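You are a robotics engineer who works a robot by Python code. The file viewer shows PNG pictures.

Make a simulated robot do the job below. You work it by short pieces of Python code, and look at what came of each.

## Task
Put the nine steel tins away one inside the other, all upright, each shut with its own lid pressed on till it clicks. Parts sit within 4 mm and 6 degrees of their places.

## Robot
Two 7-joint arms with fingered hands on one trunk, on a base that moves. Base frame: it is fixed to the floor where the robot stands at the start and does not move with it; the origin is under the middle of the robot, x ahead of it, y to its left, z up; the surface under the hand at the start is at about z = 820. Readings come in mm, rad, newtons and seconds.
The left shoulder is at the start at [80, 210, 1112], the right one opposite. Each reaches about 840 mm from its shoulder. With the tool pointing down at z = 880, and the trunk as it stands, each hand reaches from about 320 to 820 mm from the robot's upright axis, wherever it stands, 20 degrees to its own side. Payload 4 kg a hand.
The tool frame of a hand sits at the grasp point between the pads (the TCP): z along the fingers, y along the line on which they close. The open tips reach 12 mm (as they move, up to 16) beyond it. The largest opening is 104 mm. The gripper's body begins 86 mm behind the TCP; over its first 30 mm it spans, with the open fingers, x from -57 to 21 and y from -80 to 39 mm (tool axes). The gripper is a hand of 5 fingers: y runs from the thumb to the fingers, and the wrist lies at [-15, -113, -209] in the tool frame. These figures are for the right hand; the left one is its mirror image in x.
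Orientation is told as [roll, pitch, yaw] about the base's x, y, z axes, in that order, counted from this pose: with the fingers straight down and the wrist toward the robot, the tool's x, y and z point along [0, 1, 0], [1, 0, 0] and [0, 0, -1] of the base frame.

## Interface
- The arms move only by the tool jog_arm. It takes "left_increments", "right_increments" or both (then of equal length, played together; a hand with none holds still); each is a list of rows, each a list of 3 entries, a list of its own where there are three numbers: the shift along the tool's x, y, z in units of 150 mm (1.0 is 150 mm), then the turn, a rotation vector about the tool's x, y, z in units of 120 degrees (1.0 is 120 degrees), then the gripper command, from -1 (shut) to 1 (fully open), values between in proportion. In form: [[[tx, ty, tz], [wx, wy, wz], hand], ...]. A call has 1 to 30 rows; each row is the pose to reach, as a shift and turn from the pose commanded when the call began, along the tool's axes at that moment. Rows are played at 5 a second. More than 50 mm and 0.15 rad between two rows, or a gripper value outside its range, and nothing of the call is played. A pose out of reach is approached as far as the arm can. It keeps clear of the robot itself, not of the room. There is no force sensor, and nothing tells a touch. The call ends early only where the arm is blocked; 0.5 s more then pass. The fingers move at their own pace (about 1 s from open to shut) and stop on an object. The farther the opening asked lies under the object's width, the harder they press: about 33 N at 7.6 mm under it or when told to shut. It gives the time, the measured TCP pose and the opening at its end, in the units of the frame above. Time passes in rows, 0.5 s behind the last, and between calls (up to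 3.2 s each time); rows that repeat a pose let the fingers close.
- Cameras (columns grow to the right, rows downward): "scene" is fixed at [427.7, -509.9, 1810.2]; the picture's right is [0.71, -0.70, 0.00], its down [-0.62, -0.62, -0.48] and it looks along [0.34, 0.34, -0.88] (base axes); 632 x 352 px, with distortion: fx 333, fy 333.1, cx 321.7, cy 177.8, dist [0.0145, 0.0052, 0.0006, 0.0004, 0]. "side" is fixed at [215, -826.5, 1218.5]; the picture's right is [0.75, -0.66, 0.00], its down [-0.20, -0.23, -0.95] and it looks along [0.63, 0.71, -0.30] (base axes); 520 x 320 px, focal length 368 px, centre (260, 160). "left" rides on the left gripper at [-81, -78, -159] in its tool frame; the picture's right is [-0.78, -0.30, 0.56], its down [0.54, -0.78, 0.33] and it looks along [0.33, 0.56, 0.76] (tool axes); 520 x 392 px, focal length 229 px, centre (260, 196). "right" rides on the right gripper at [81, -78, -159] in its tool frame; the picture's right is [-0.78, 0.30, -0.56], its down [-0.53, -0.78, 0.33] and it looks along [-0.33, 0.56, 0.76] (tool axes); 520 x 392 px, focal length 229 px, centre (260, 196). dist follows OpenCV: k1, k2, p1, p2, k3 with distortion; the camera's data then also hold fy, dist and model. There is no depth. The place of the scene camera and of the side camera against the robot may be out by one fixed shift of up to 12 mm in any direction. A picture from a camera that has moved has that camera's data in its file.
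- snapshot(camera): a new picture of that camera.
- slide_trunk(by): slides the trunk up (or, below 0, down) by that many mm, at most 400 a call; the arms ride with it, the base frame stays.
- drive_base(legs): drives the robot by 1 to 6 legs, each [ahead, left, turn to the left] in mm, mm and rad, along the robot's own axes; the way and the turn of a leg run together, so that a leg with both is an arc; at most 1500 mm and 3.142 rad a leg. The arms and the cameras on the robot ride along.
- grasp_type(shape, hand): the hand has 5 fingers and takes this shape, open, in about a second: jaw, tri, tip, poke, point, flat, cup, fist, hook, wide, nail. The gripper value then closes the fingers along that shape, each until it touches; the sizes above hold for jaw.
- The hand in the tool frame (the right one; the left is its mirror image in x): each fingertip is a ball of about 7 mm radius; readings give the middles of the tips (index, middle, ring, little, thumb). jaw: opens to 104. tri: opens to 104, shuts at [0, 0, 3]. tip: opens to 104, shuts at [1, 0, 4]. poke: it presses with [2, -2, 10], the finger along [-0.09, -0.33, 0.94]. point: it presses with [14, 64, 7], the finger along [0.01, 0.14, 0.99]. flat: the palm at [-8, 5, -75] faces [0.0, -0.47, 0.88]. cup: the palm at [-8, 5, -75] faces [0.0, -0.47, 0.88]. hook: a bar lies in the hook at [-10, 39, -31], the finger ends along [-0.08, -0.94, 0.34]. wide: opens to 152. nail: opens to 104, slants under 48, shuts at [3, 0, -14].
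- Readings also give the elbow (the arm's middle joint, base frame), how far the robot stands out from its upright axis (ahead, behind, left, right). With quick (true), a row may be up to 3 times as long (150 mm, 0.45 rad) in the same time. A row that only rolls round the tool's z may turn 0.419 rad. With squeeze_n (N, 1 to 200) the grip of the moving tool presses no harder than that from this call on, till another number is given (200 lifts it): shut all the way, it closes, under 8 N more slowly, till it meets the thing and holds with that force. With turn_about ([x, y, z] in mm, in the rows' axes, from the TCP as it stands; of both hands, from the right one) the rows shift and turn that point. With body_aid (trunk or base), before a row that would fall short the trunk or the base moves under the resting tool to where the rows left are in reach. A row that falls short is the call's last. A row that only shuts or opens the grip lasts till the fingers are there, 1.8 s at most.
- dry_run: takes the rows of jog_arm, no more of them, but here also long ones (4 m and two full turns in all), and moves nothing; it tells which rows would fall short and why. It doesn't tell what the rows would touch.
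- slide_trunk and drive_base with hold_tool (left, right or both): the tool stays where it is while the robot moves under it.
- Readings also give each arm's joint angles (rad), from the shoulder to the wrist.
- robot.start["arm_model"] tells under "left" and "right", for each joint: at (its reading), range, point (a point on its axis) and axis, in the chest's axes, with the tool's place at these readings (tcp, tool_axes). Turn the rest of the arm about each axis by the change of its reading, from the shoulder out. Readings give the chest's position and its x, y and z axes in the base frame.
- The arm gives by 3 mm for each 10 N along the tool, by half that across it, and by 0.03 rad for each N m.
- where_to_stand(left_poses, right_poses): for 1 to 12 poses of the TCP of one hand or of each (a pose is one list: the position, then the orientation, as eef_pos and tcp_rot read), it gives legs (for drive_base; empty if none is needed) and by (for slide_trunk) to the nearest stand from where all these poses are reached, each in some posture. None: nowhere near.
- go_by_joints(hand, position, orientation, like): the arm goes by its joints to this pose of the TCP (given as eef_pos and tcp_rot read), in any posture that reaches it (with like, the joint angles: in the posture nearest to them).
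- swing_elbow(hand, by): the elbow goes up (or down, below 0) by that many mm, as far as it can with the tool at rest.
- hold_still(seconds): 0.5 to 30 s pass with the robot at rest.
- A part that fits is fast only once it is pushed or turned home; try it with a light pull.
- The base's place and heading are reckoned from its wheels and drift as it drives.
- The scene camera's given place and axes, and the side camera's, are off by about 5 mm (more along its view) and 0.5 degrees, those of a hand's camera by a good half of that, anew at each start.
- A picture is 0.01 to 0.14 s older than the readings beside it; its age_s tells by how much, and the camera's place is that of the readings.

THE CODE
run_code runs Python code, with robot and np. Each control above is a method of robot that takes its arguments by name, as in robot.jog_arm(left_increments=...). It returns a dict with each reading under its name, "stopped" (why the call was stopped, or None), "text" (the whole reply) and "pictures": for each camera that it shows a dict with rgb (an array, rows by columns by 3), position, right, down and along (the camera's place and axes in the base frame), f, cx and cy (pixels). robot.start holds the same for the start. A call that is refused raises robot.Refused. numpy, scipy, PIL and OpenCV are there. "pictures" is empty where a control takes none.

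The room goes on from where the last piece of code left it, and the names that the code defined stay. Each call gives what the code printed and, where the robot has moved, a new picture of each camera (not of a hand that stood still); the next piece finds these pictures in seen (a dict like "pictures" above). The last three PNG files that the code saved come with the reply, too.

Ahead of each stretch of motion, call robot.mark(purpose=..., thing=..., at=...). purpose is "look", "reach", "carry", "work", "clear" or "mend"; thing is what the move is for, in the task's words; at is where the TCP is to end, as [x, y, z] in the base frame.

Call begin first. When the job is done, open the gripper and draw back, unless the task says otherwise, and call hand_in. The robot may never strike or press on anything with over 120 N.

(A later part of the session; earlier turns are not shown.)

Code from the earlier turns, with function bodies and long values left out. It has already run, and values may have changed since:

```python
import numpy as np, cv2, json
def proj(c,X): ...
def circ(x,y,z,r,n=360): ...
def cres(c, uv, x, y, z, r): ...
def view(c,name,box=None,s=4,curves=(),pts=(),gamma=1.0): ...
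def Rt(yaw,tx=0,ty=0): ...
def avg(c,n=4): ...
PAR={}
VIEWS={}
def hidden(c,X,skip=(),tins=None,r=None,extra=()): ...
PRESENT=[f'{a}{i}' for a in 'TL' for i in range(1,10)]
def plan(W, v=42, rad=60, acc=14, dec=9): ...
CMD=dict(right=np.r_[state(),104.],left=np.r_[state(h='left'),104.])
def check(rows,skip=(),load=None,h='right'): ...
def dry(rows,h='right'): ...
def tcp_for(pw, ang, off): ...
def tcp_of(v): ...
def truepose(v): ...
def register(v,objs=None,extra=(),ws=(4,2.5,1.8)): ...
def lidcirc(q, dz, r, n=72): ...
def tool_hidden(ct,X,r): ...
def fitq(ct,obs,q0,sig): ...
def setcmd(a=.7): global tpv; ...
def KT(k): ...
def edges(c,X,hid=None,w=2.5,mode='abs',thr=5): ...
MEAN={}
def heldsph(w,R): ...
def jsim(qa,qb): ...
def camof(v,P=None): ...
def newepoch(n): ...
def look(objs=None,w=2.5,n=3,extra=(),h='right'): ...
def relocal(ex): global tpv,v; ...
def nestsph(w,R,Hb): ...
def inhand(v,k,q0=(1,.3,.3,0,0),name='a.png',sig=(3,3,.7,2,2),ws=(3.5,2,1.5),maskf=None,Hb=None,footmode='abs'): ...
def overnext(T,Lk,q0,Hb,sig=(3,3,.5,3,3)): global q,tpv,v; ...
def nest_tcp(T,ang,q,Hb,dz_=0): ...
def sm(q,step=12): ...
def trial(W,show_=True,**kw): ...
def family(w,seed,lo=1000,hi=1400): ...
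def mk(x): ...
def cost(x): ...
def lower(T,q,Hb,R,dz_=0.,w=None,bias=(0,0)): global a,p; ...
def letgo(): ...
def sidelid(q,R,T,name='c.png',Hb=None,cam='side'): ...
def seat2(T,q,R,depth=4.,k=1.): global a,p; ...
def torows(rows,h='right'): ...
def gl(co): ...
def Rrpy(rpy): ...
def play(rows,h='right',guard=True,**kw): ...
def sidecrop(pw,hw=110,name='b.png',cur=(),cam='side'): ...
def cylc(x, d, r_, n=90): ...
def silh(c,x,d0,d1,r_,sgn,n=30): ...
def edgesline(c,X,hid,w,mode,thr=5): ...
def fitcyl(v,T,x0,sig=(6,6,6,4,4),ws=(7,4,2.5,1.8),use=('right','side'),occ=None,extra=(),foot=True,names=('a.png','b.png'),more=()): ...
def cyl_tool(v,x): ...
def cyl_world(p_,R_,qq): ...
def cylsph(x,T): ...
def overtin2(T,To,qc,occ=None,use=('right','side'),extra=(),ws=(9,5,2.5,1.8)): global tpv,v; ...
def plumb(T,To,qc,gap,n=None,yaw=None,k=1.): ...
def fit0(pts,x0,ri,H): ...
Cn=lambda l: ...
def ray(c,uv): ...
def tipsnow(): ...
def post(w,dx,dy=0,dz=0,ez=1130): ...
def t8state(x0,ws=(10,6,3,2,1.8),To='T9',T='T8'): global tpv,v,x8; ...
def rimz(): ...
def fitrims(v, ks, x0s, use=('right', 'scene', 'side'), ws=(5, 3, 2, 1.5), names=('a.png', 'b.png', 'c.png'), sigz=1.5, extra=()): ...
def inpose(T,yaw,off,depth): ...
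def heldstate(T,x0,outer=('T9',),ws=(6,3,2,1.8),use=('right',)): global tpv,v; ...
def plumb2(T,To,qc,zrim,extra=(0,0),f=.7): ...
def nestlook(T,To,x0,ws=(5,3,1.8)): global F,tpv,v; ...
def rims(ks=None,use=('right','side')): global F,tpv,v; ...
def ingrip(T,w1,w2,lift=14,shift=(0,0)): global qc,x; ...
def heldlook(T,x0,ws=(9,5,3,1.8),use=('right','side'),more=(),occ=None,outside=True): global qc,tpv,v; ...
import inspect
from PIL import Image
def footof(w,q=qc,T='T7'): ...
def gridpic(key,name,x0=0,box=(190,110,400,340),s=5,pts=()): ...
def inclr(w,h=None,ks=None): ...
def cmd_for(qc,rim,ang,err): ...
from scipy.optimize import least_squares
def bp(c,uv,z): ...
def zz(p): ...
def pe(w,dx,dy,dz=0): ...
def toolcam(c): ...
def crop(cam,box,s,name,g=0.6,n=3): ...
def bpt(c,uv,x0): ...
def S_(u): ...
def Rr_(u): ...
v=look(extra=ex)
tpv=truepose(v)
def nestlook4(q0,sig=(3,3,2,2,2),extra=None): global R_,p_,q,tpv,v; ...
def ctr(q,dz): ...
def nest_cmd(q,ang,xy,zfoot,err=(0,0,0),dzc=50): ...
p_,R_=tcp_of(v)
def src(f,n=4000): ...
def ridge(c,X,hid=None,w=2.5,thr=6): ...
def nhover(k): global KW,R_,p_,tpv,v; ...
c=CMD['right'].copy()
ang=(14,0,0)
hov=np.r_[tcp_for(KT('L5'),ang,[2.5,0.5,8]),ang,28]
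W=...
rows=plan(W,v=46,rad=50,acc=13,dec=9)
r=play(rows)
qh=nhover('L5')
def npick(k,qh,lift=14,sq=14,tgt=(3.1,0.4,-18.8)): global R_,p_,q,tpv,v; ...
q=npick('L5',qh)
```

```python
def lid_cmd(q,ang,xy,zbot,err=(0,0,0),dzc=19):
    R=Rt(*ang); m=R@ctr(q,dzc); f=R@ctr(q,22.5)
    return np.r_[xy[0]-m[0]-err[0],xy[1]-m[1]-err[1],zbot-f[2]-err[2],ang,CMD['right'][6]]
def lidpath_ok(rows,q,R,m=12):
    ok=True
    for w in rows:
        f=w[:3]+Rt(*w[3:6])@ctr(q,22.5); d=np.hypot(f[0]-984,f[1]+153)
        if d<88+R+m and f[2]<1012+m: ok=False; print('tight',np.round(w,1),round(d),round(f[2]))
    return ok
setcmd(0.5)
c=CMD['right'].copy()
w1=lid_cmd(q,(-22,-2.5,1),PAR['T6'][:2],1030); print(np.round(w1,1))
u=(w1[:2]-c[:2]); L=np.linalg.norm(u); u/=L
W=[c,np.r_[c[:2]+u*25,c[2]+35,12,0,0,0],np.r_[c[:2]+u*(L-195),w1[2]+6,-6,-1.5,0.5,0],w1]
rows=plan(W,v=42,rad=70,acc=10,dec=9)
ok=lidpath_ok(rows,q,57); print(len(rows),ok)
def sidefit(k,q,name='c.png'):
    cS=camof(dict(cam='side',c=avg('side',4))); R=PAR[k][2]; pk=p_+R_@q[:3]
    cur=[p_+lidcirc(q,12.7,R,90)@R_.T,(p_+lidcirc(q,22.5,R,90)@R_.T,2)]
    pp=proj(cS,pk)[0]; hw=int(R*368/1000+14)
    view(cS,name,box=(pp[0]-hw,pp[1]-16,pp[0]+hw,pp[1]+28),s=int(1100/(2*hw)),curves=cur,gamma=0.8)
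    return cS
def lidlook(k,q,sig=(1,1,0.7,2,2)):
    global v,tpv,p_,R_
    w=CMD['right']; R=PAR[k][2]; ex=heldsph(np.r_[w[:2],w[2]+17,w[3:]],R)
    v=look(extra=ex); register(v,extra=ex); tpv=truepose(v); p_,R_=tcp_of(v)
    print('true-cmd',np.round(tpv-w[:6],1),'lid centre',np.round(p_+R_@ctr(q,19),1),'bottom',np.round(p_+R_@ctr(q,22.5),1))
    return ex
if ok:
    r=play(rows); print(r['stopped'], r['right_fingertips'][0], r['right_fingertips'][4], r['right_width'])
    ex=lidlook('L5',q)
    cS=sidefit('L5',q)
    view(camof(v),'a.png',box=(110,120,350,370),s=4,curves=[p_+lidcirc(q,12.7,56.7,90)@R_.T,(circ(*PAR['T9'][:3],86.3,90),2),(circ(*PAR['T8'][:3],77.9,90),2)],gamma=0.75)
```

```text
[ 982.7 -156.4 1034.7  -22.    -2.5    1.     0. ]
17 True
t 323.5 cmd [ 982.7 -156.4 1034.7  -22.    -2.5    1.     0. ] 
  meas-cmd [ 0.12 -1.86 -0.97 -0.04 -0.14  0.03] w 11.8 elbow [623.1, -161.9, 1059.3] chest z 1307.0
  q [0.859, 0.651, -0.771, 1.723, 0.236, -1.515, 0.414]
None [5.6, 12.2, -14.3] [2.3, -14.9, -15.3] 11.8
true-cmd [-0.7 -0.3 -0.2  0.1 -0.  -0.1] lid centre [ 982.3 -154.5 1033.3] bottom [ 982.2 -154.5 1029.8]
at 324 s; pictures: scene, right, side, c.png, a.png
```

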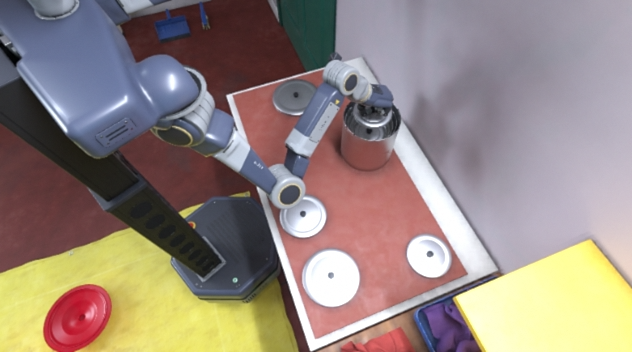

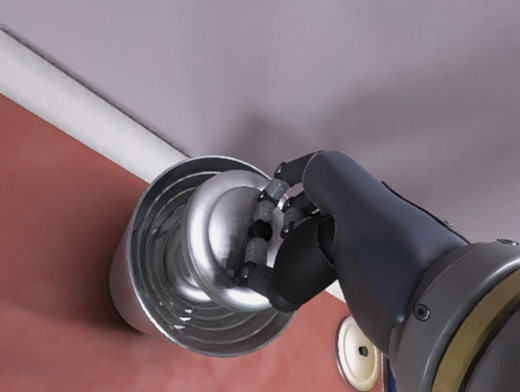

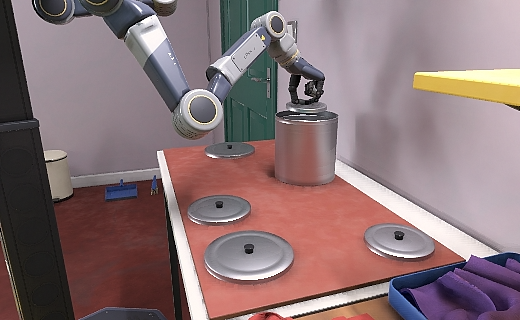

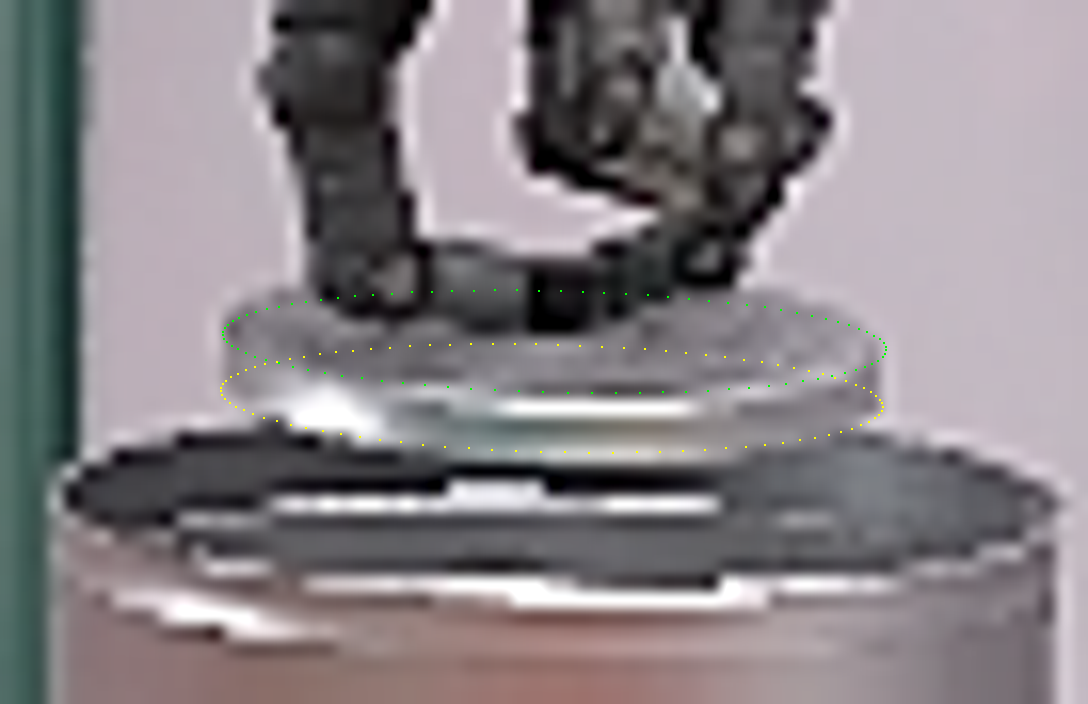

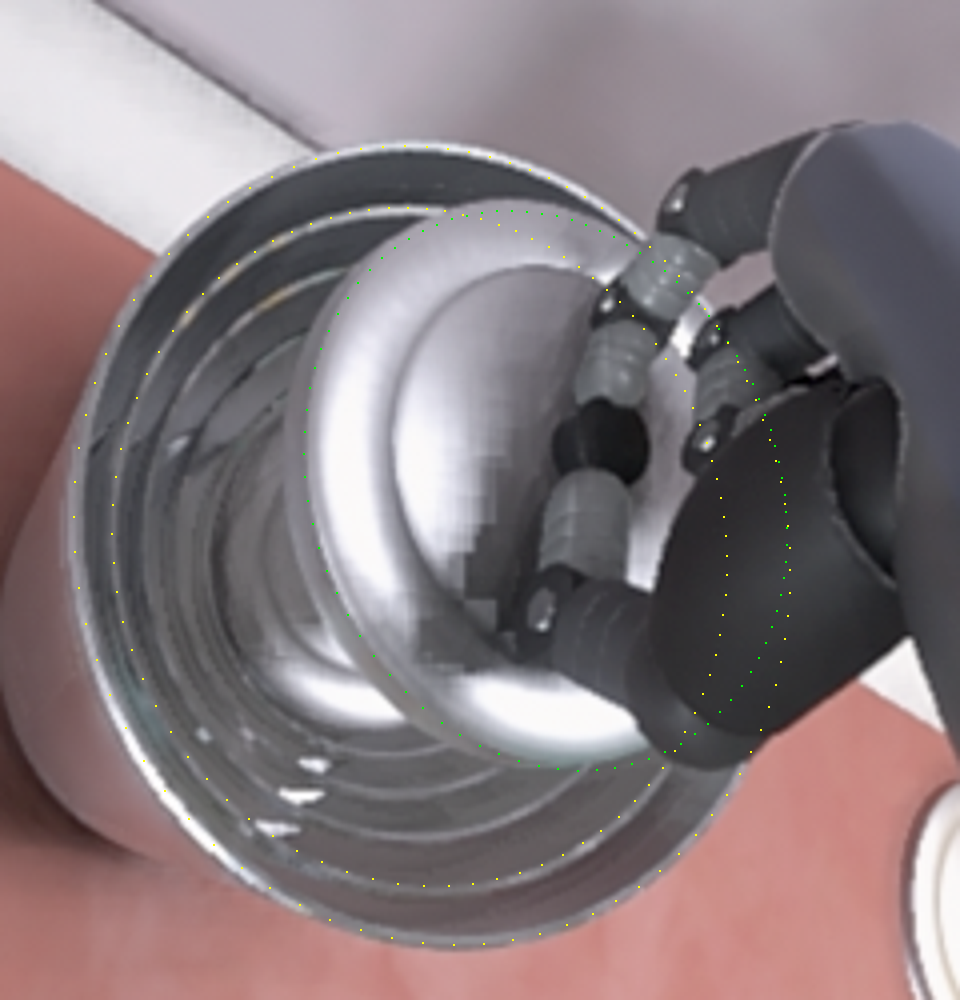

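```python
from matplotlib.path import Path as MPath
```

```text
Traceback (most recent call last):
  File "code208", line 1, in <module>
    from matplotlib.path import Path as MPath
ModuleNotFoundError: No module named 'matplotlib'
at 324 s; pictures: none, as the robot has not moved
```

```python
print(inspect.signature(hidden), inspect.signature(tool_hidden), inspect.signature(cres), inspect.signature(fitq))
src(tool_hidden,1200); src(fitq,1500); src(lidcirc,600)
print(list(VIEWS.keys())[-6:])
```

```text
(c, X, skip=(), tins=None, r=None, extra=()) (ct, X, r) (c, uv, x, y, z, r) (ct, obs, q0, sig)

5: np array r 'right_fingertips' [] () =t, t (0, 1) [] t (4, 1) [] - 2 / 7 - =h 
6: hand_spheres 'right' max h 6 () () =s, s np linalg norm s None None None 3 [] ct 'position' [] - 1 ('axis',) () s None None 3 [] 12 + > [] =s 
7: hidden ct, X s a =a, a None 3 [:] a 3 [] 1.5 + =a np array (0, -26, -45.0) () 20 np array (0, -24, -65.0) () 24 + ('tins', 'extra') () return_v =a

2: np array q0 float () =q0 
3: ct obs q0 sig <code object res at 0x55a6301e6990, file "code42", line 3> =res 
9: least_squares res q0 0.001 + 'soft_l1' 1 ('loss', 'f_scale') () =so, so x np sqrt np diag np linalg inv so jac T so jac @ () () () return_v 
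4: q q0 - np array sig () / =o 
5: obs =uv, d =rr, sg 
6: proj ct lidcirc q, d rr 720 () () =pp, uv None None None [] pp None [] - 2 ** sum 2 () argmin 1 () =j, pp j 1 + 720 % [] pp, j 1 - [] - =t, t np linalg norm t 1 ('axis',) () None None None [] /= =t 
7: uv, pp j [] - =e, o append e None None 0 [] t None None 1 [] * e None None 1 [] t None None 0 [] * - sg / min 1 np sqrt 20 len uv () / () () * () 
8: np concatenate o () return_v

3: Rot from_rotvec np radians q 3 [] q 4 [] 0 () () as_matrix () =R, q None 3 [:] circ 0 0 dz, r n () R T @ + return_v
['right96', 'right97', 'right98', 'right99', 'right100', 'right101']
at 324 s; pictures: none, as the robot has not moved
```

```python
LG=dict(d1=12.7,r1=-0.2,d2=22.6,r2=0.0)
def lidsil(vv,k,q0,sig=(2,2,1.0,3,3),ws=(4,2.5,1.6),name=None,side=None,umax=264,knob=True,quiet=False):
    ct=camof(dict(cam='right',c=toolcam(vv['c']))); R=MEAN[k][2]; q_=np.array(q0,float); P_,RR=tcp_of(vv)
    sh=np.zeros(2)
    for w in ws:
        obs=[]
        A=[(LG['d1'],R+LG['r1']),(LG['d2'],R+LG['r2'])]
        cams_=[(ct,lambda X:X,'r')]+([(side,lambda X:P_+X@RR.T,'s')] if side is not None else [])
        for c,tf,tag in cams_:
            PP=[proj(c,tf(lidcirc(q_,d,rr,160))) for d,rr in A]
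            for i,(d,rr) in enumerate(A):
                o=PP[1-i].astype(np.float32)
                ins=np.array([cv2.pointPolygonTest(o,(float(a),float(b)),True) for a,b in PP[i]])
                hid=ins>(-0.8 if tag=='r' else -0.5)
                if tag=='r': hid|=PP[i][:,0]>umax
                else: hid|=(np.abs(PP[i][:,0]-PP[i][:,0].mean())<19*(i==0))
                e=edges(c,tf(lidcirc(q_,d,rr,160)),hid,w if tag=='r' else max(1.2,w*.5),'abs',7)
                if len(e)>3: obs.append((c,tf,tag,e,d,rr,0.5))
        if knob:
            for d,rr,sgn in ((0.5,9.2,1),(10.5,7.3,-1)):
                X=lidcirc(q_,d,rr,60); pp=proj(ct,X); dv=pp-pp.mean(0); an=np.degrees(np.arctan2(dv[:,1],dv[:,0]))
                hid=~((an>-5)&(an<50)) if sgn>0 else ~((an>150)|(an<-160))
                e=edges(ct,X,hid,min(w,2.5),'up')
                if len(e)>2: obs.append((ct,lambda X:X,'k',e,d,rr,0.5))
        def res(p):
            o=[(p[:5]-q0)/np.array(sig),p[5:]/0.35]
            for c,tf,tag,e,d,rr,sg in obs:
                pp=proj(c,tf(lidcirc(p[:5],d,rr,720)))+(p[5:] if tag=='s' else 0)
                j=((e[:,None]-pp[None])**2).sum(2).argmin(1); t=pp[(j+1)%720]-pp[j-1]; t/=np.linalg.norm(t,axis=1)[:,None]
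                dd=e-pp[j]; o.append((dd[:,0]*t[:,1]-dd[:,1]*t[:,0])/sg*min(1,np.sqrt(20/len(e))))
            return np.concatenate(o)
        so=least_squares(res,np.r_[q_,sh]+1e-3,loss='soft_l1',f_scale=0.8); q_=so.x[:5]; sh=so.x[5:]
    sd=np.sqrt(np.diag(np.linalg.inv(so.jac.T@so.jac)))[:5]
    if not quiet: print('q',np.round(q_,2),'+-',np.round(sd,1),'skirt centre',np.round(ctr(q_,21),2),[(o[2],len(o[3])) for o in obs],'side shift',np.round(sh,1))
    if name:
        pp=proj(ct,lidcirc(q_,18,R+10,60)); box=np.r_[pp.min(0),pp.max(0)].astype(int).clip(0); s=max(2,int(1000/max(box[2]-box[0],box[3]-box[1])))
        im=view(ct,None,box,s,curves=[(lidcirc(q_,d,rr,80),2) for d,rr in A],gamma=0.75)
        for c,tf,tag,e,d,rr,sg in obs:
            if tag!='s':
                for a in (e-box[:2])*s-0.5: cv2.circle(im,(int(round(a[0])),int(round(a[1]))),2,(255,0,0),-1)
        Image.fromarray(im).save(name)
    return q_
import cv2
for key in list(VIEWS.keys())[-4:]: print(key,np.round(truepose(VIEWS[key]),1))
ks_=list(VIEWS.keys())
qa=lidsil(VIEWS[ks_[-3]],'L5',np.array([5.58,2.76,8.9,0.3,0.2]),name='a.png',umax=262)
qb=lidsil(VIEWS[ks_[-2]],'L5',q,name='b.png')
qn=lidsil(v,'L5',q,name='c.png')
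qs=lidsil(v,'L5',q,side=cS)
```

```text
right98 [ 981.4 -156.2 1008.3  -25.    -1.2    0.8]
right99 [843.3 281.3 861.4  13.9  -0.1  -0.2]
right100 [845.4 285.1 846.6  14.    0.1  -0.2]
right101 [ 982.  -156.7 1034.5  -21.9   -2.5    0.9]
q [ 4.93  2.77  9.72 -0.16  0.54] +- [0.3 0.2 0.6 0.5 1. ] skirt centre [ 5.13  2.83 30.72] [('r', 42), ('r', 43), ('k', 9), ('k', 8)] side shift [0. 0.]
q [  2.26   0.12 -17.3    1.34  -1.96] +- [0.4 0.2 0.6 0.5 1.1] skirt centre [ 1.55 -0.37  3.68] [('r', 32), ('r', 47), ('k', 9), ('k', 7)] side shift [0. 0.]
q [  2.94   0.5  -17.64   2.15   3.29] +- [0.3 0.2 0.4 0.5 1. ] skirt centre [ 4.15 -0.28  3.31] [('r', 31), ('r', 47), ('k', 9), ('k', 6)] side shift [0. 0.]
q [  3.22   0.56 -17.97   2.22   2.27] +- [0.2 0.2 0.3 0.3 0.5] skirt centre [ 4.05 -0.25  3.  ] [('r', 31), ('r', 47), ('s', 37), ('s', 93), ('k', 9), ('k', 6)] side shift [ 0.1 -0.1]
at 324 s; pictures: a.png, b.png, c.png
```

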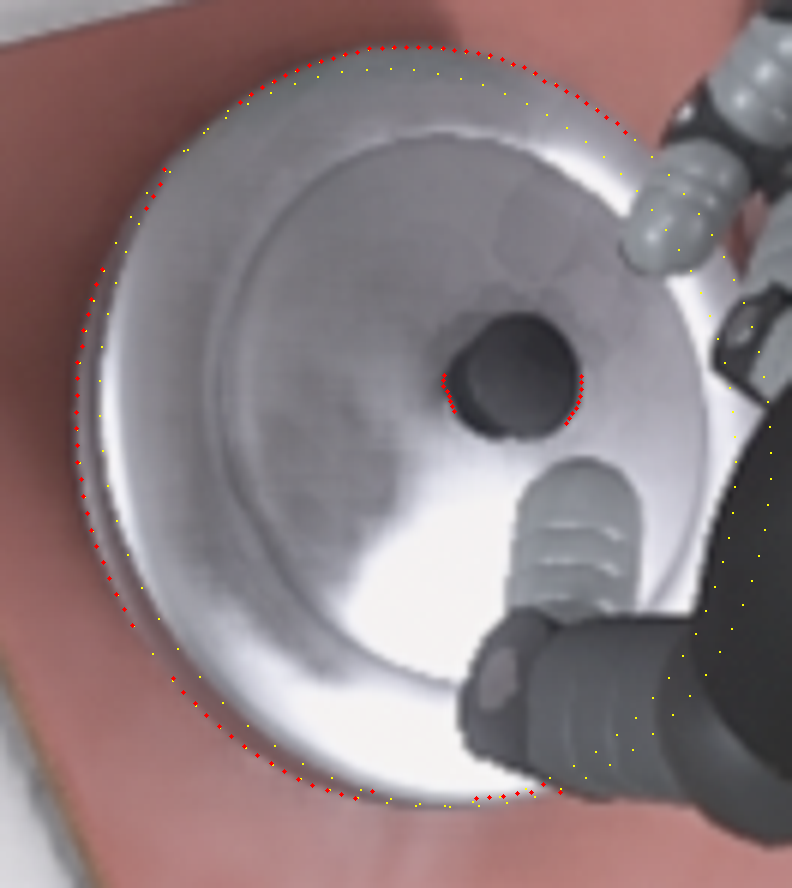

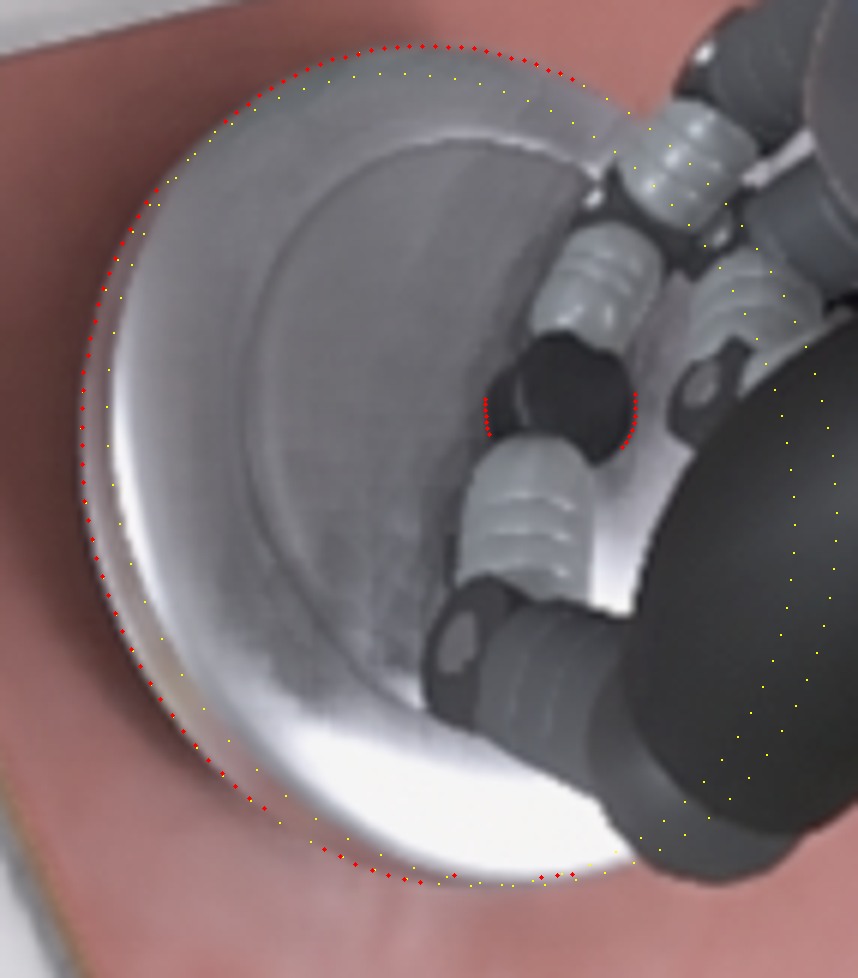

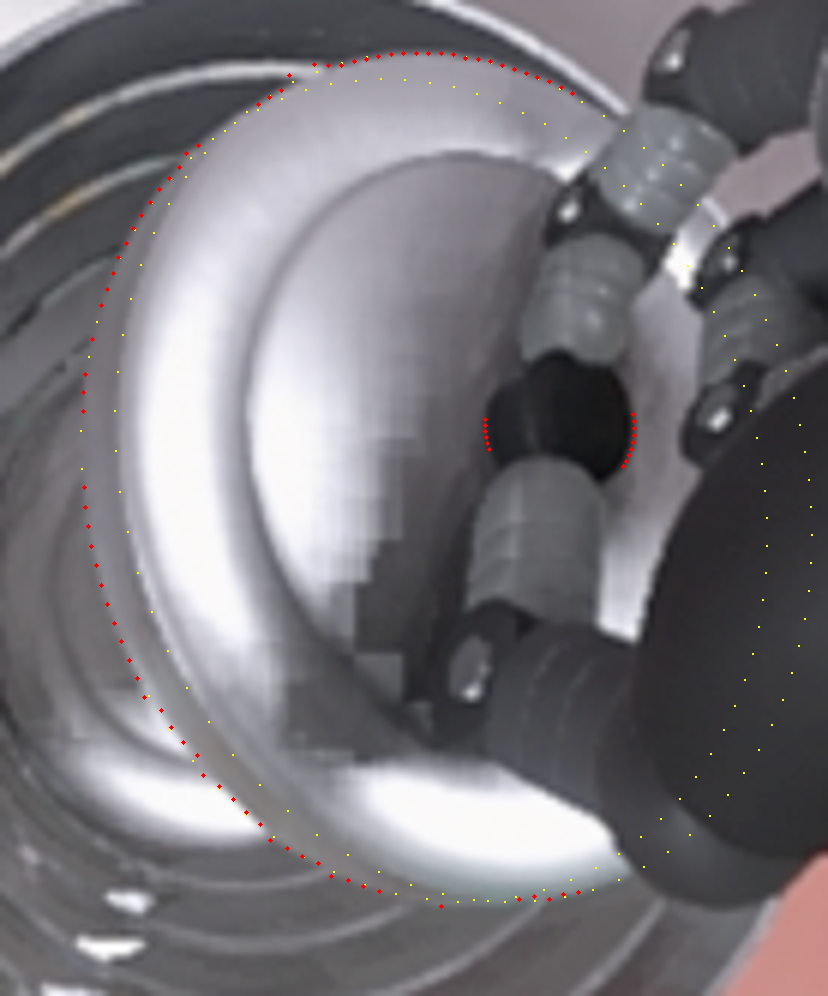

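```python
q=np.array([3.3,0.55,-18.1,2.3,2.3])
c=CMD['right'].copy(); err=tpv[:3]-c[:3]
w3=lid_cmd(q,(-22,-2.3,-2.2),(982.7,-155.2),968.5,err=err+np.array([-0.6,0.3,-0.7]),dzc=21); print(np.round(w3,1))
Wa=w3.copy(); Wa[2]=c[2]-25
rows=plan([c,Wa,w3],v=18,rad=10,acc=6,dec=4.5)
r=play(rows); print(r['stopped'], r['right_fingertips'][0], r['right_fingertips'][4], r['right_width'])
def funnel(k,q0,ks,side=False,sig=(1,1,0.7,1.5,1.5)):
    """fit outer rims in the hand picture, tie them to PAR, and give the lid's place relative to its tin"""
    global v,tpv,p_,R_,OFF
    w=CMD['right']; R=PAR[k][2]; ex=heldsph(np.r_[w[:2],w[2]+17,w[3:]],R)
    v=look(extra=ex); register(v,extra=ex); tpv=truepose(v); p_,R_=tcp_of(v)
    cS=camof(dict(cam='side',c=avg('side',4))) if side else None
    qn=lidsil(v,k,q0,sig=sig,name='b.png',side=cS,ws=(3,2,1.5))
    F=fitrims(v,ks,[PAR[t] for t in ks],use=('right',),names=('a.png',),sigz=.25,ws=(3,2,1.5),extra=ex)
    OFF=np.mean([F[t][:3]-PAR[t][:3] for t in ks if t!='T9' or len(ks)==1],0)
    T='T'+k[1]; cen=p_+R_@ctr(qn,21)-OFF; bot=p_+R_@ctr(qn,23.3)-OFF; ax=R_@(ctr(qn,100)-ctr(qn,0))
    print('true-cmd',np.round(tpv-w[:6],1),'frame off',np.round(OFF,2))
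    print('skirt - tin',np.round(cen[:2]-PAR[T][:2],2),'bottom - rim',round(bot[2]-PAR[T][2],2),'world tilt (foot dir, deg)',np.round(np.degrees(ax[:2]/100),1))
    return qn,cen,bot
q,cen,bot=funnel('L5',q,['T9','T8','T7'])
```

```text
[ 982.6 -159.   973.9  -22.    -2.3   -2.2    0. ]
t 325.3 cmd [ 982.6 -159.   973.9  -22.    -2.3   -2.2    0. ] 
  meas-cmd [-0.35 -1.19 -0.43  0.13  0.01  0.31] w 11.7 elbow [593.5, -146.2, 1040.5] chest z 1306.5
  q [0.892, 0.539, -0.852, 1.648, 0.127, -1.365, 0.398]
None [5.6, 12.2, -14.3] [3.1, -14.6, -14.3] 11.7
q [  3.48   1.02 -16.65   1.56   2.34] +- [0.3 0.2 0.5 0.5 0.9] skirt centre [4.33 0.45 4.32] [('r', 32), ('r', 46), ('k', 9), ('k', 6)] side shift [0. 0.]
T9 [ 984.11 -152.71 1011.84] +- [0.18 0.14 0.27] [('right', 65)]
T8 [ 982.15 -153.23  996.57] +- [0.12 0.14 0.23] [('right', 78)]
T7 [ 982.34 -153.25  980.48] +- [0.13 0.19 0.31] [('right', 62)]
true-cmd [-1.   0.1  0.5  0.2  0.1  0.2] frame off [-1.   -0.17  0.57]
skirt - tin [2.28 0.73] bottom - rim 19.47 world tilt (foot dir, deg) [0.8 0.1]
at 325 s; pictures: scene, right, side, b.png, a.png
```

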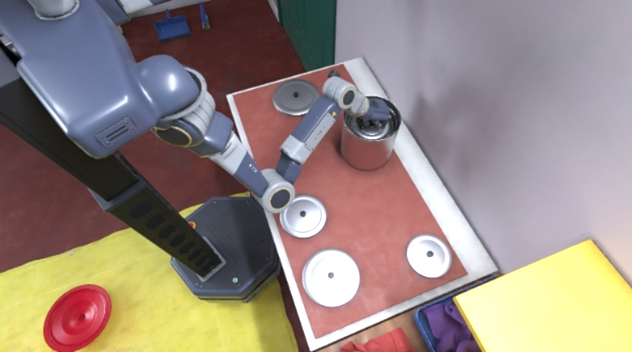

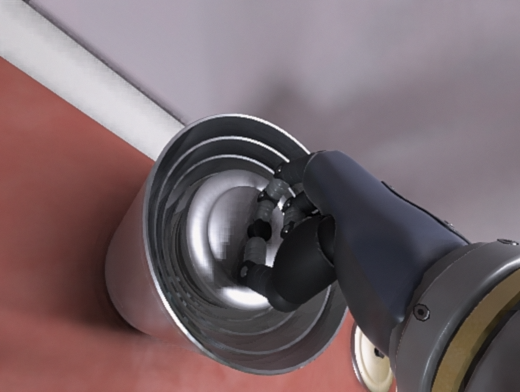

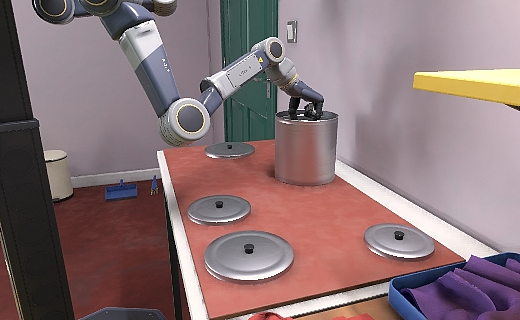

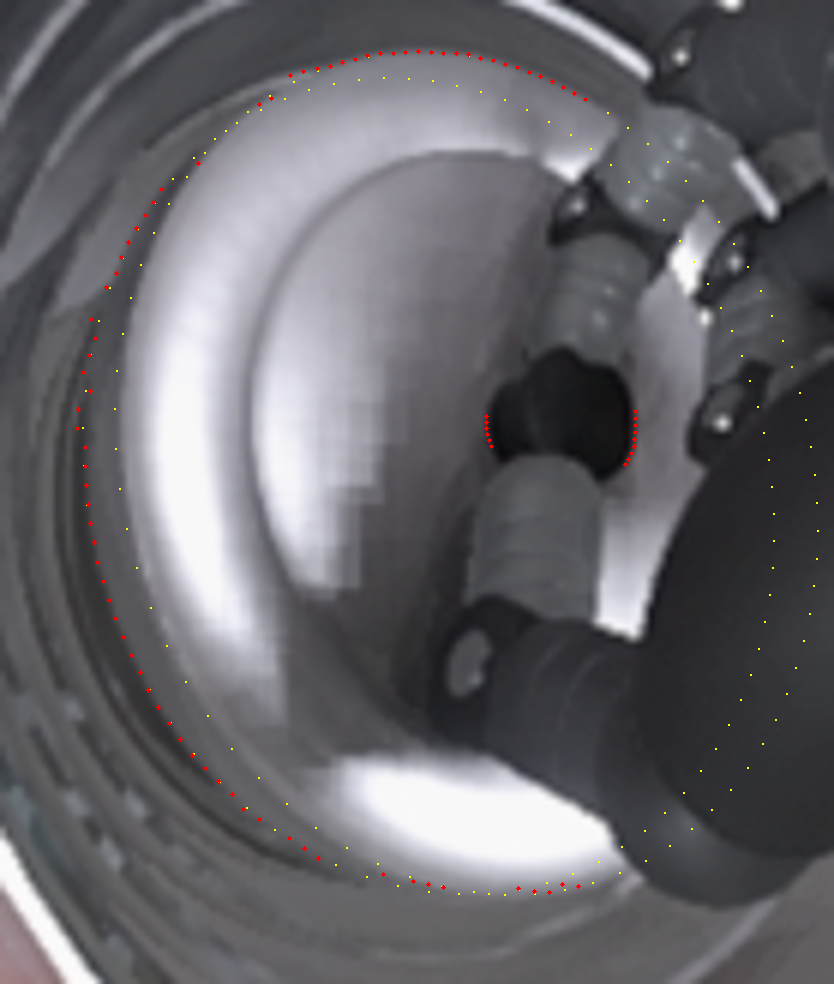

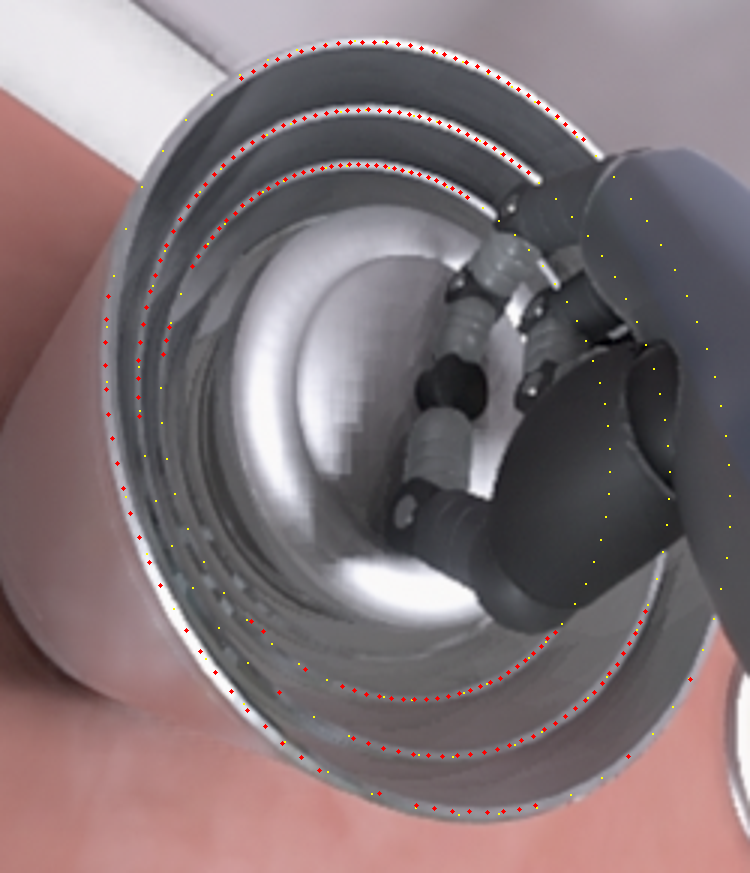

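```python
q=np.array([3.35,0.7,-17.7,2.0,2.3])
c=CMD['right'].copy(); a=c.copy(); a[0]-=1.7; a[1]-=0.25; a[2]-=17
rows=[]
for s,sx in ((0.03,.7),(0.1,1),(0.3,1),(0.58,1),(0.82,1),(0.96,1),(1,1)):
    b=c+(a-c)*sx; b[2]=c[2]+(a[2]-c[2])*s; rows.append(b)
r=play(np.array(rows)); print(r['stopped'], r['right_fingertips'][0], r['right_fingertips'][4], r['right_width'])
qn,cen,bot=funnel('L5',q,['T9','T8','T7','T6'],sig=(.6,.6,.4,1,1))
print('by old q',np.round(p_+R_@ctr(q,21)-OFF-PAR['T5'][:3],2))
```

```text
t 327.1 cmd [ 980.9 -159.3  956.9  -22.    -2.3   -2.2    0. ] 
  meas-cmd [-0.45 -0.24 -0.73  0.13  0.01  0.31] w 11.6 elbow [588.8, -134.1, 1036.7] chest z 1306.5
  q [0.906, 0.499, -0.859, 1.627, 0.105, -1.314, 0.387]
None [2.9, 12.1, -14.2] [5.1, -15.1, -15.0] 11.6
q [  3.54  -0.27 -17.58   0.5   -2.45] +- [0.3 0.2 0.3 0.6 1. ] skirt centre [ 2.65 -0.46  3.4 ] [('r', 32), ('r', 46), ('k', 9), ('k', 7)] side shift [0. 0.]
T9 [ 983.33 -153.17 1012.57] +- [0.22 0.14 0.27] [('right', 58)]
T8 [ 982.39 -153.25  996.6 ] +- [0.11 0.15 0.2 ] [('right', 69)]
T7 [ 982.53 -153.31  980.63] +- [0.13 0.19 0.25] [('right', 62)]
T6 [ 982.68 -154.57  964.3 ] +- [0.21 0.22 0.28] [('right', 30)]
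true-cmd [-0.7  0.2 -0.   0.3 -0.   0.2] frame off [-0.62 -0.26  0.47]
skirt - tin [-1.01 -0.58] bottom - rim 3.04 world tilt (foot dir, deg) [ 0.1 -4.8]
by old q [-0.05  0.71  5.43]
at 327 s; pictures: scene, right, side, b.png, a.png
```

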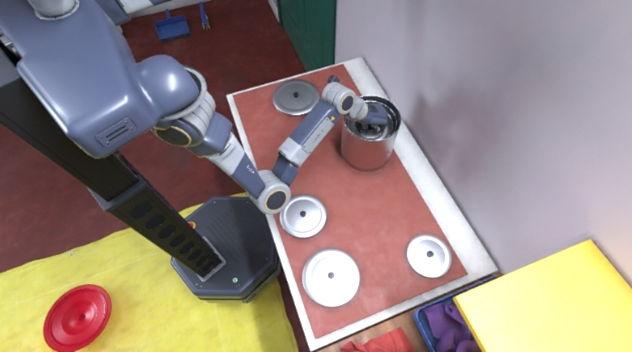

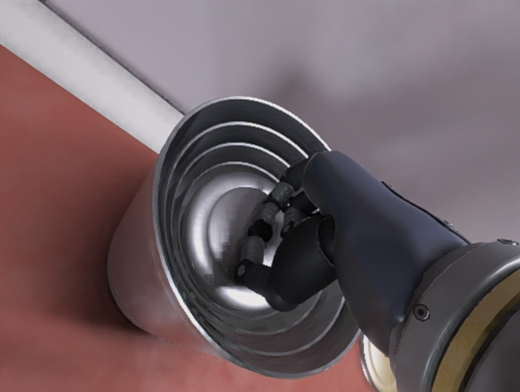

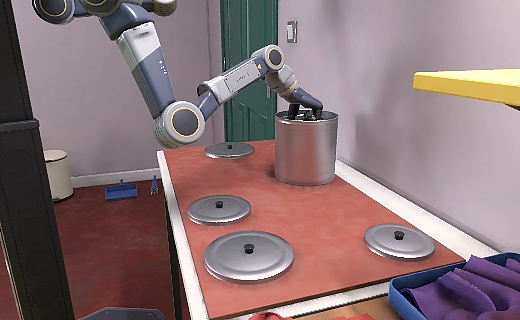

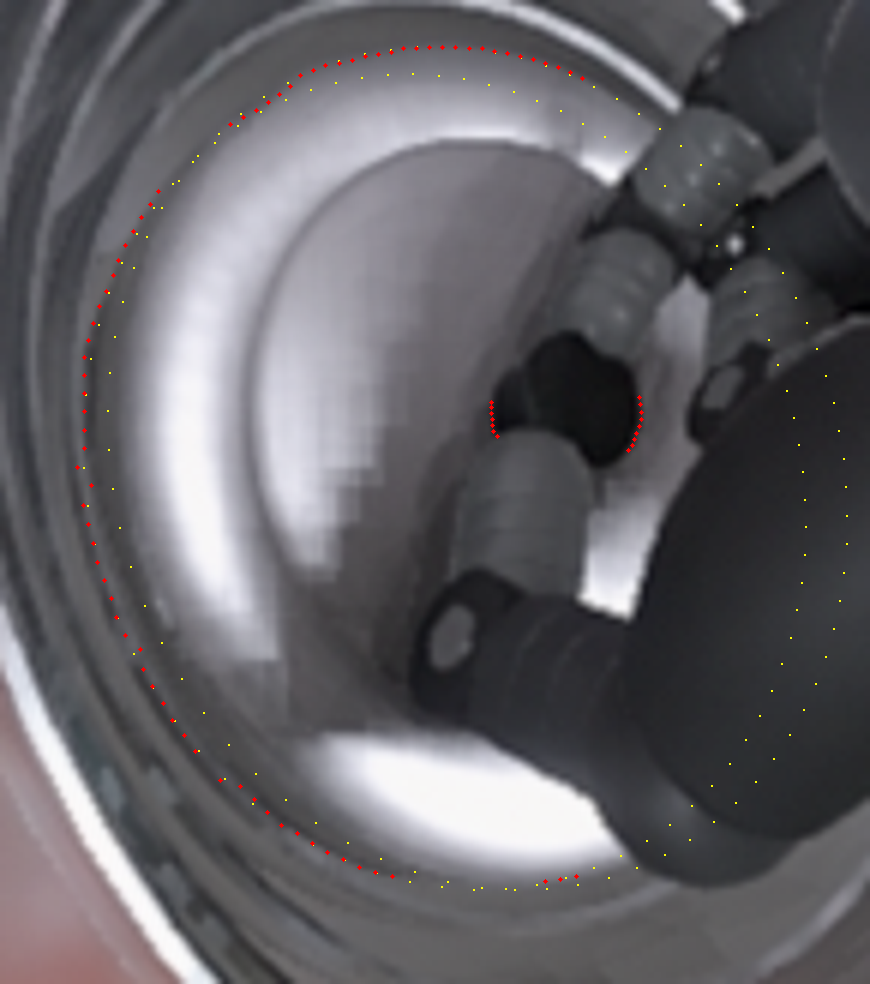

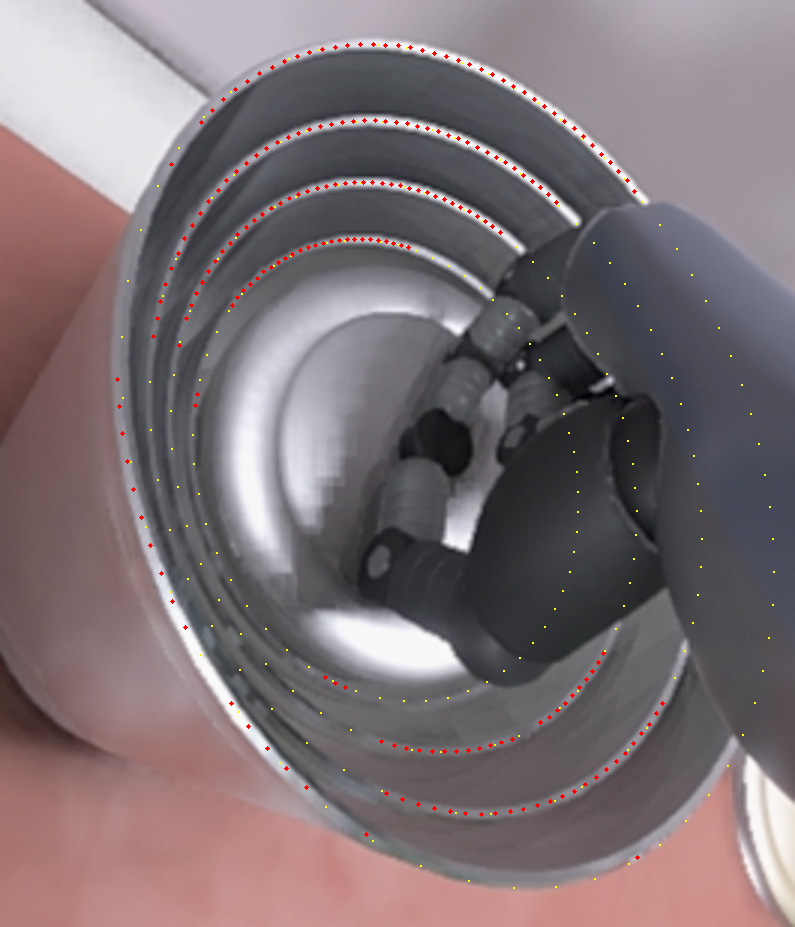

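```python
ks_=list(VIEWS.keys())[-2:]
o=Image.new('RGB',(1300,1000))
ims=[]
for key in ks_:
    im=np.asarray(VIEWS[key]['c']['rgb']).astype(float)
    ims.append(Image.fromarray((255*np.clip(im/200,0,1)**0.8).astype(np.uint8)).crop((168,155,298,325)).resize((650*1,850),Image.BICUBIC))
o=Image.new('RGB',(1300,850)); o.paste(ims[0],(0,0)); o.paste(ims[1],(650,0)); o.save('a.png')
a0=np.asarray(ims[0].convert('L')); a1=np.asarray(ims[1].convert('L'))
Image.fromarray(np.dstack([a0,a1,a1])).resize((910,1190),Image.BICUBIC).save('b.png')
```

```text
at 327 s; pictures: a.png, b.png
```

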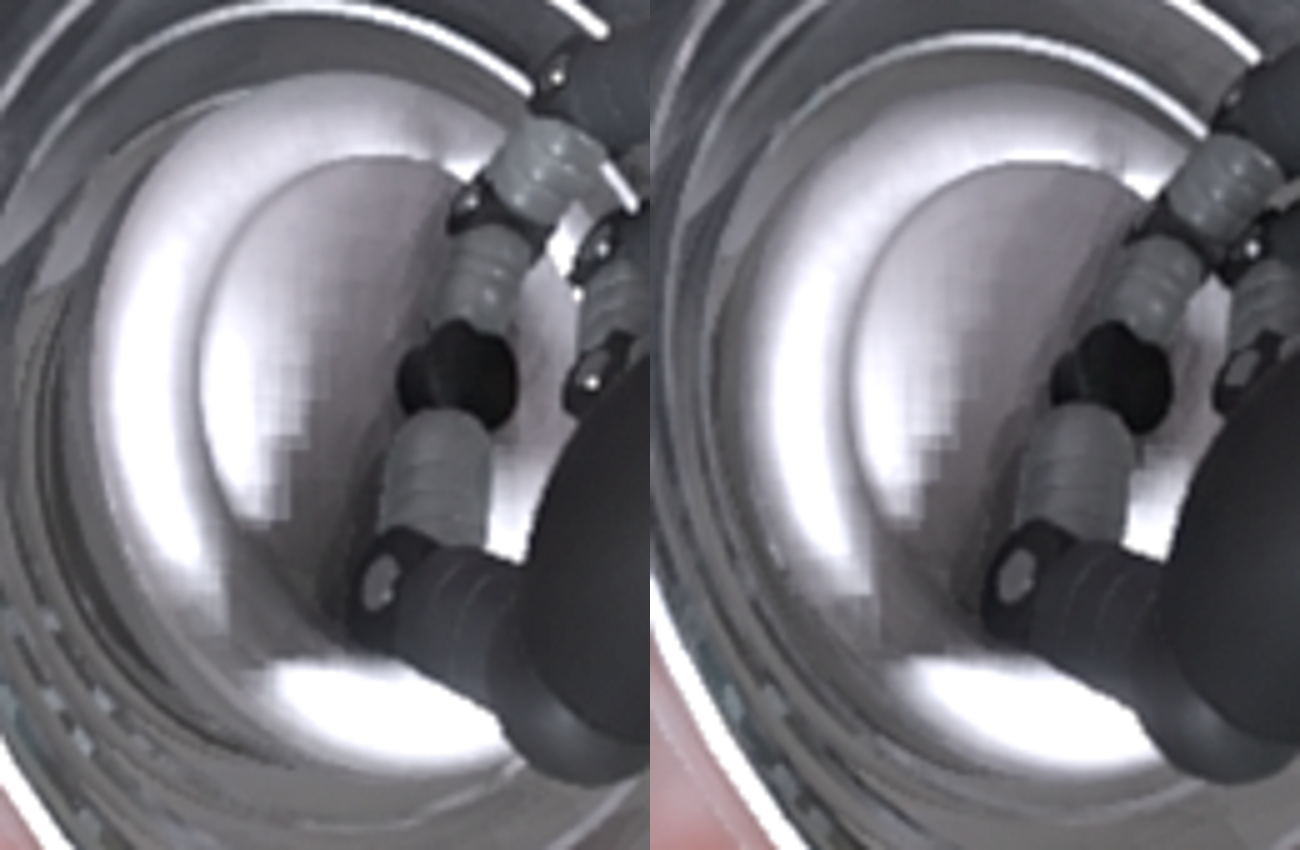

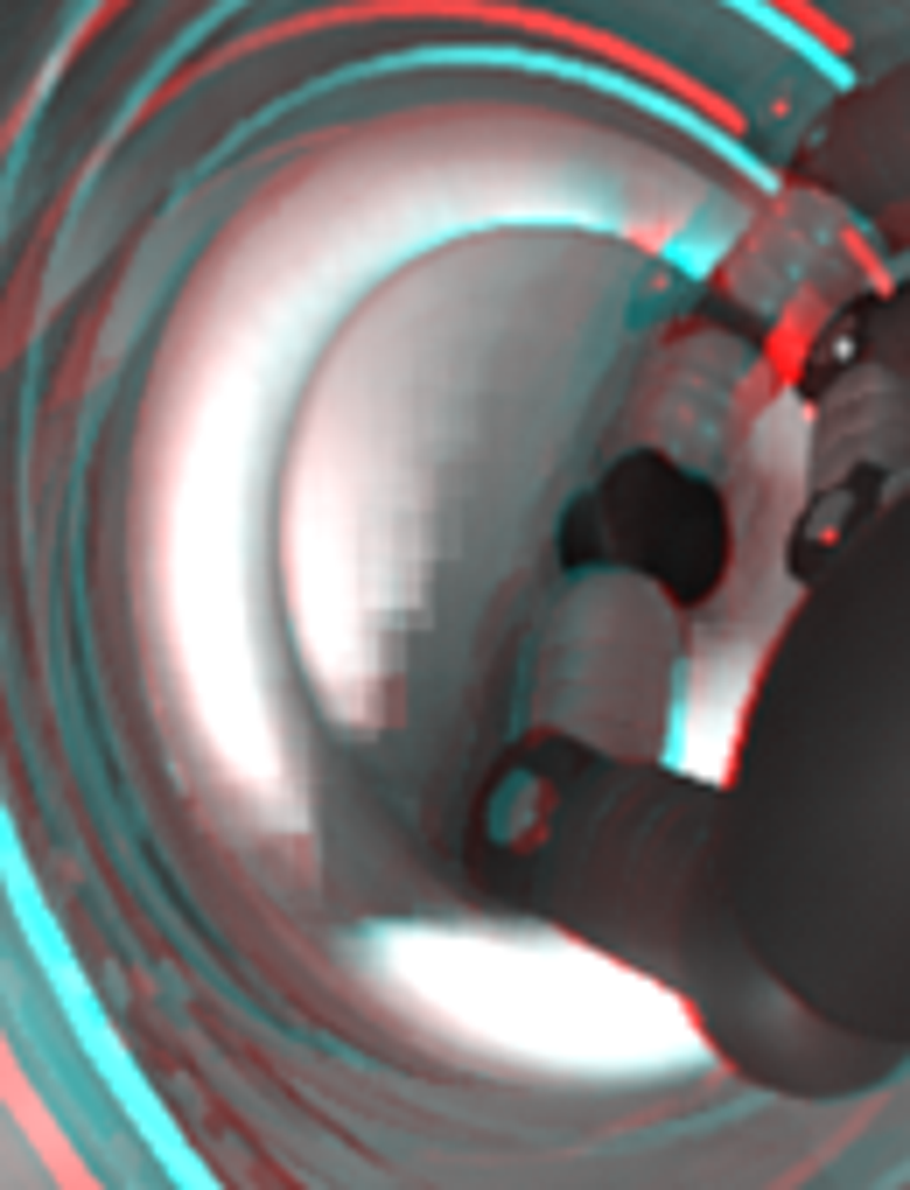

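```python
def darkline(c,X,hid,w):
    c2=dict(c); c2['rgb']=255-np.asarray(c['rgb']).astype(float); return ridge(c2,X,hid,w,thr=4)
def tres(ct,e,q_,d,rr):
    pp=proj(ct,lidcirc(q_,d,rr,720)); j=((e[:,None]-pp[None])**2).sum(2).argmin(1); t=pp[(j+1)%720]-pp[j-1]; t/=np.linalg.norm(t,axis=1)[:,None]
    dd=e-pp[j]; return dd[:,0]*t[:,1]-dd[:,1]*t[:,0]
def ringcal(vv,q_,r0,d0=11.5,umax=258,name=None):
    ct=camof(dict(cam='right',c=toolcam(vv['c']))); x=np.array([d0,r0])
    for w in (4,2.5,1.5):
        X=lidcirc(q_,x[0],x[1],140); pp=proj(ct,X); hid=(pp[:,0]>umax)|((pp[:,0]>232)&(pp[:,1]>250))
        e=darkline(ct,X,hid,w)
        so=least_squares(lambda p:np.r_[tres(ct,e,q_,p[0],p[1])/0.4,(p[0]-d0)/2],x+1e-3,loss='soft_l1'); x=so.x
    print('ring dz,r',np.round(x,2),len(e),'rms px',np.round(np.std(tres(ct,e,q_,*x)),2))
    if name: ringpic(ct,q_,x,[e],name)
    return x
def ringpic(ct,q_,x,es,name,R=None):
    pp=proj(ct,lidcirc(q_,15,(R or x[1]+20)+8,60)); box=np.r_[pp.min(0),pp.max(0)].astype(int).clip(0); s=max(2,int(1000/max(box[2]-box[0],box[3]-box[1])))
    cur=[(lidcirc(q_,x[0],x[1],80),2)]+([(lidcirc(q_,12.7,R-.2,80),0),(lidcirc(q_,22.6,R,80),1)] if R else [])
    im=view(ct,None,box,s,curves=cur,gamma=0.75)
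    for e in es:
        for a in (e-box[:2])*s-0.5: cv2.circle(im,(int(round(a[0])),int(round(a[1]))),2,(255,0,0),-1)
    Image.fromarray(im).save(name)
def ringfit(vv,q0,x,sig=(1,1,0.6,2,2),umax=258,name=None,R=None):
    ct=camof(dict(cam='right',c=toolcam(vv['c']))); q_=np.array(q0,float)
    for w in (3,2,1.5):
        X=lidcirc(q_,x[0],x[1],140); pp=proj(ct,X); hid=(pp[:,0]>umax)|((pp[:,0]>232)&(pp[:,1]>250))
        obs=[(darkline(ct,X,hid,w),x[0],x[1],0.3)]
        for d,rr,sgn in ((0.5,9.2,1),(10.5,7.3,-1)):
            X=lidcirc(q_,d,rr,60); pp=proj(ct,X); dv=pp-pp.mean(0); an=np.degrees(np.arctan2(dv[:,1],dv[:,0]))
            hid=~((an>-5)&(an<50)) if sgn>0 else ~((an>150)|(an<-160))
            e=edges(ct,X,hid,min(w,2.5),'up')
            if len(e)>2: obs.append((e,d,rr,0.5))
        so=least_squares(lambda p:np.concatenate([(p-q0)/np.array(sig)]+[tres(ct,e,p,d,rr)/sg*min(1,np.sqrt(25/len(e))) for e,d,rr,sg in obs]),q_+1e-3,loss='soft_l1'); q_=so.x
    print('ring q',np.round(q_,2),'+-',np.round(np.sqrt(np.diag(np.linalg.inv(so.jac.T@so.jac))),1),'skirt centre',np.round(ctr(q_,21),2),[len(o[0]) for o in obs])
    if name: ringpic(ct,q_,x,[o[0] for o in obs],name,R)
    return q_
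ks_=list(VIEWS.keys())
x1=ringcal(VIEWS['right99'],np.array([5.1,2.77,9.4,0.0,0.3]),39,umax=280,name='a.png')
x2=ringcal(VIEWS['right101'],np.array([3.22,0.56,-17.97,2.22,2.27]),39)
RING=(x1+x2)/2
for key in ks_[-4:]:
    qq=ringfit(VIEWS[key],q,RING,name='b.png',R=56.9)
```

```text
ring dz,r [12.61 40.47] 84 rms px 0.66
ring dz,r [13.72 40.41] 58 rms px 0.32
ring q [  1.5   -0.15 -16.89   0.56   0.3 ] +- [0.2 0.3 0.5 0.5 0.9] skirt centre [ 1.61 -0.35  4.11] [59, 9, 7]
ring q [  3.12   0.48 -17.54   0.72   1.05] +- [0.1 0.2 0.4 0.5 0.8] skirt centre [3.51 0.21 3.45] [58, 9, 6]
ring q [  3.37  -0.02 -17.41   0.87   3.45] +- [0.1 0.3 0.4 0.5 0.8] skirt centre [ 4.63 -0.34  3.55] [47, 9, 6]
ring q [  2.81  -0.24 -17.2   -0.21   0.44] +- [0.2 0.3 0.4 0.5 0.9] skirt centre [ 2.97 -0.17  3.8 ] [51, 9, 7]
at 327 s; pictures: a.png, b.png
```

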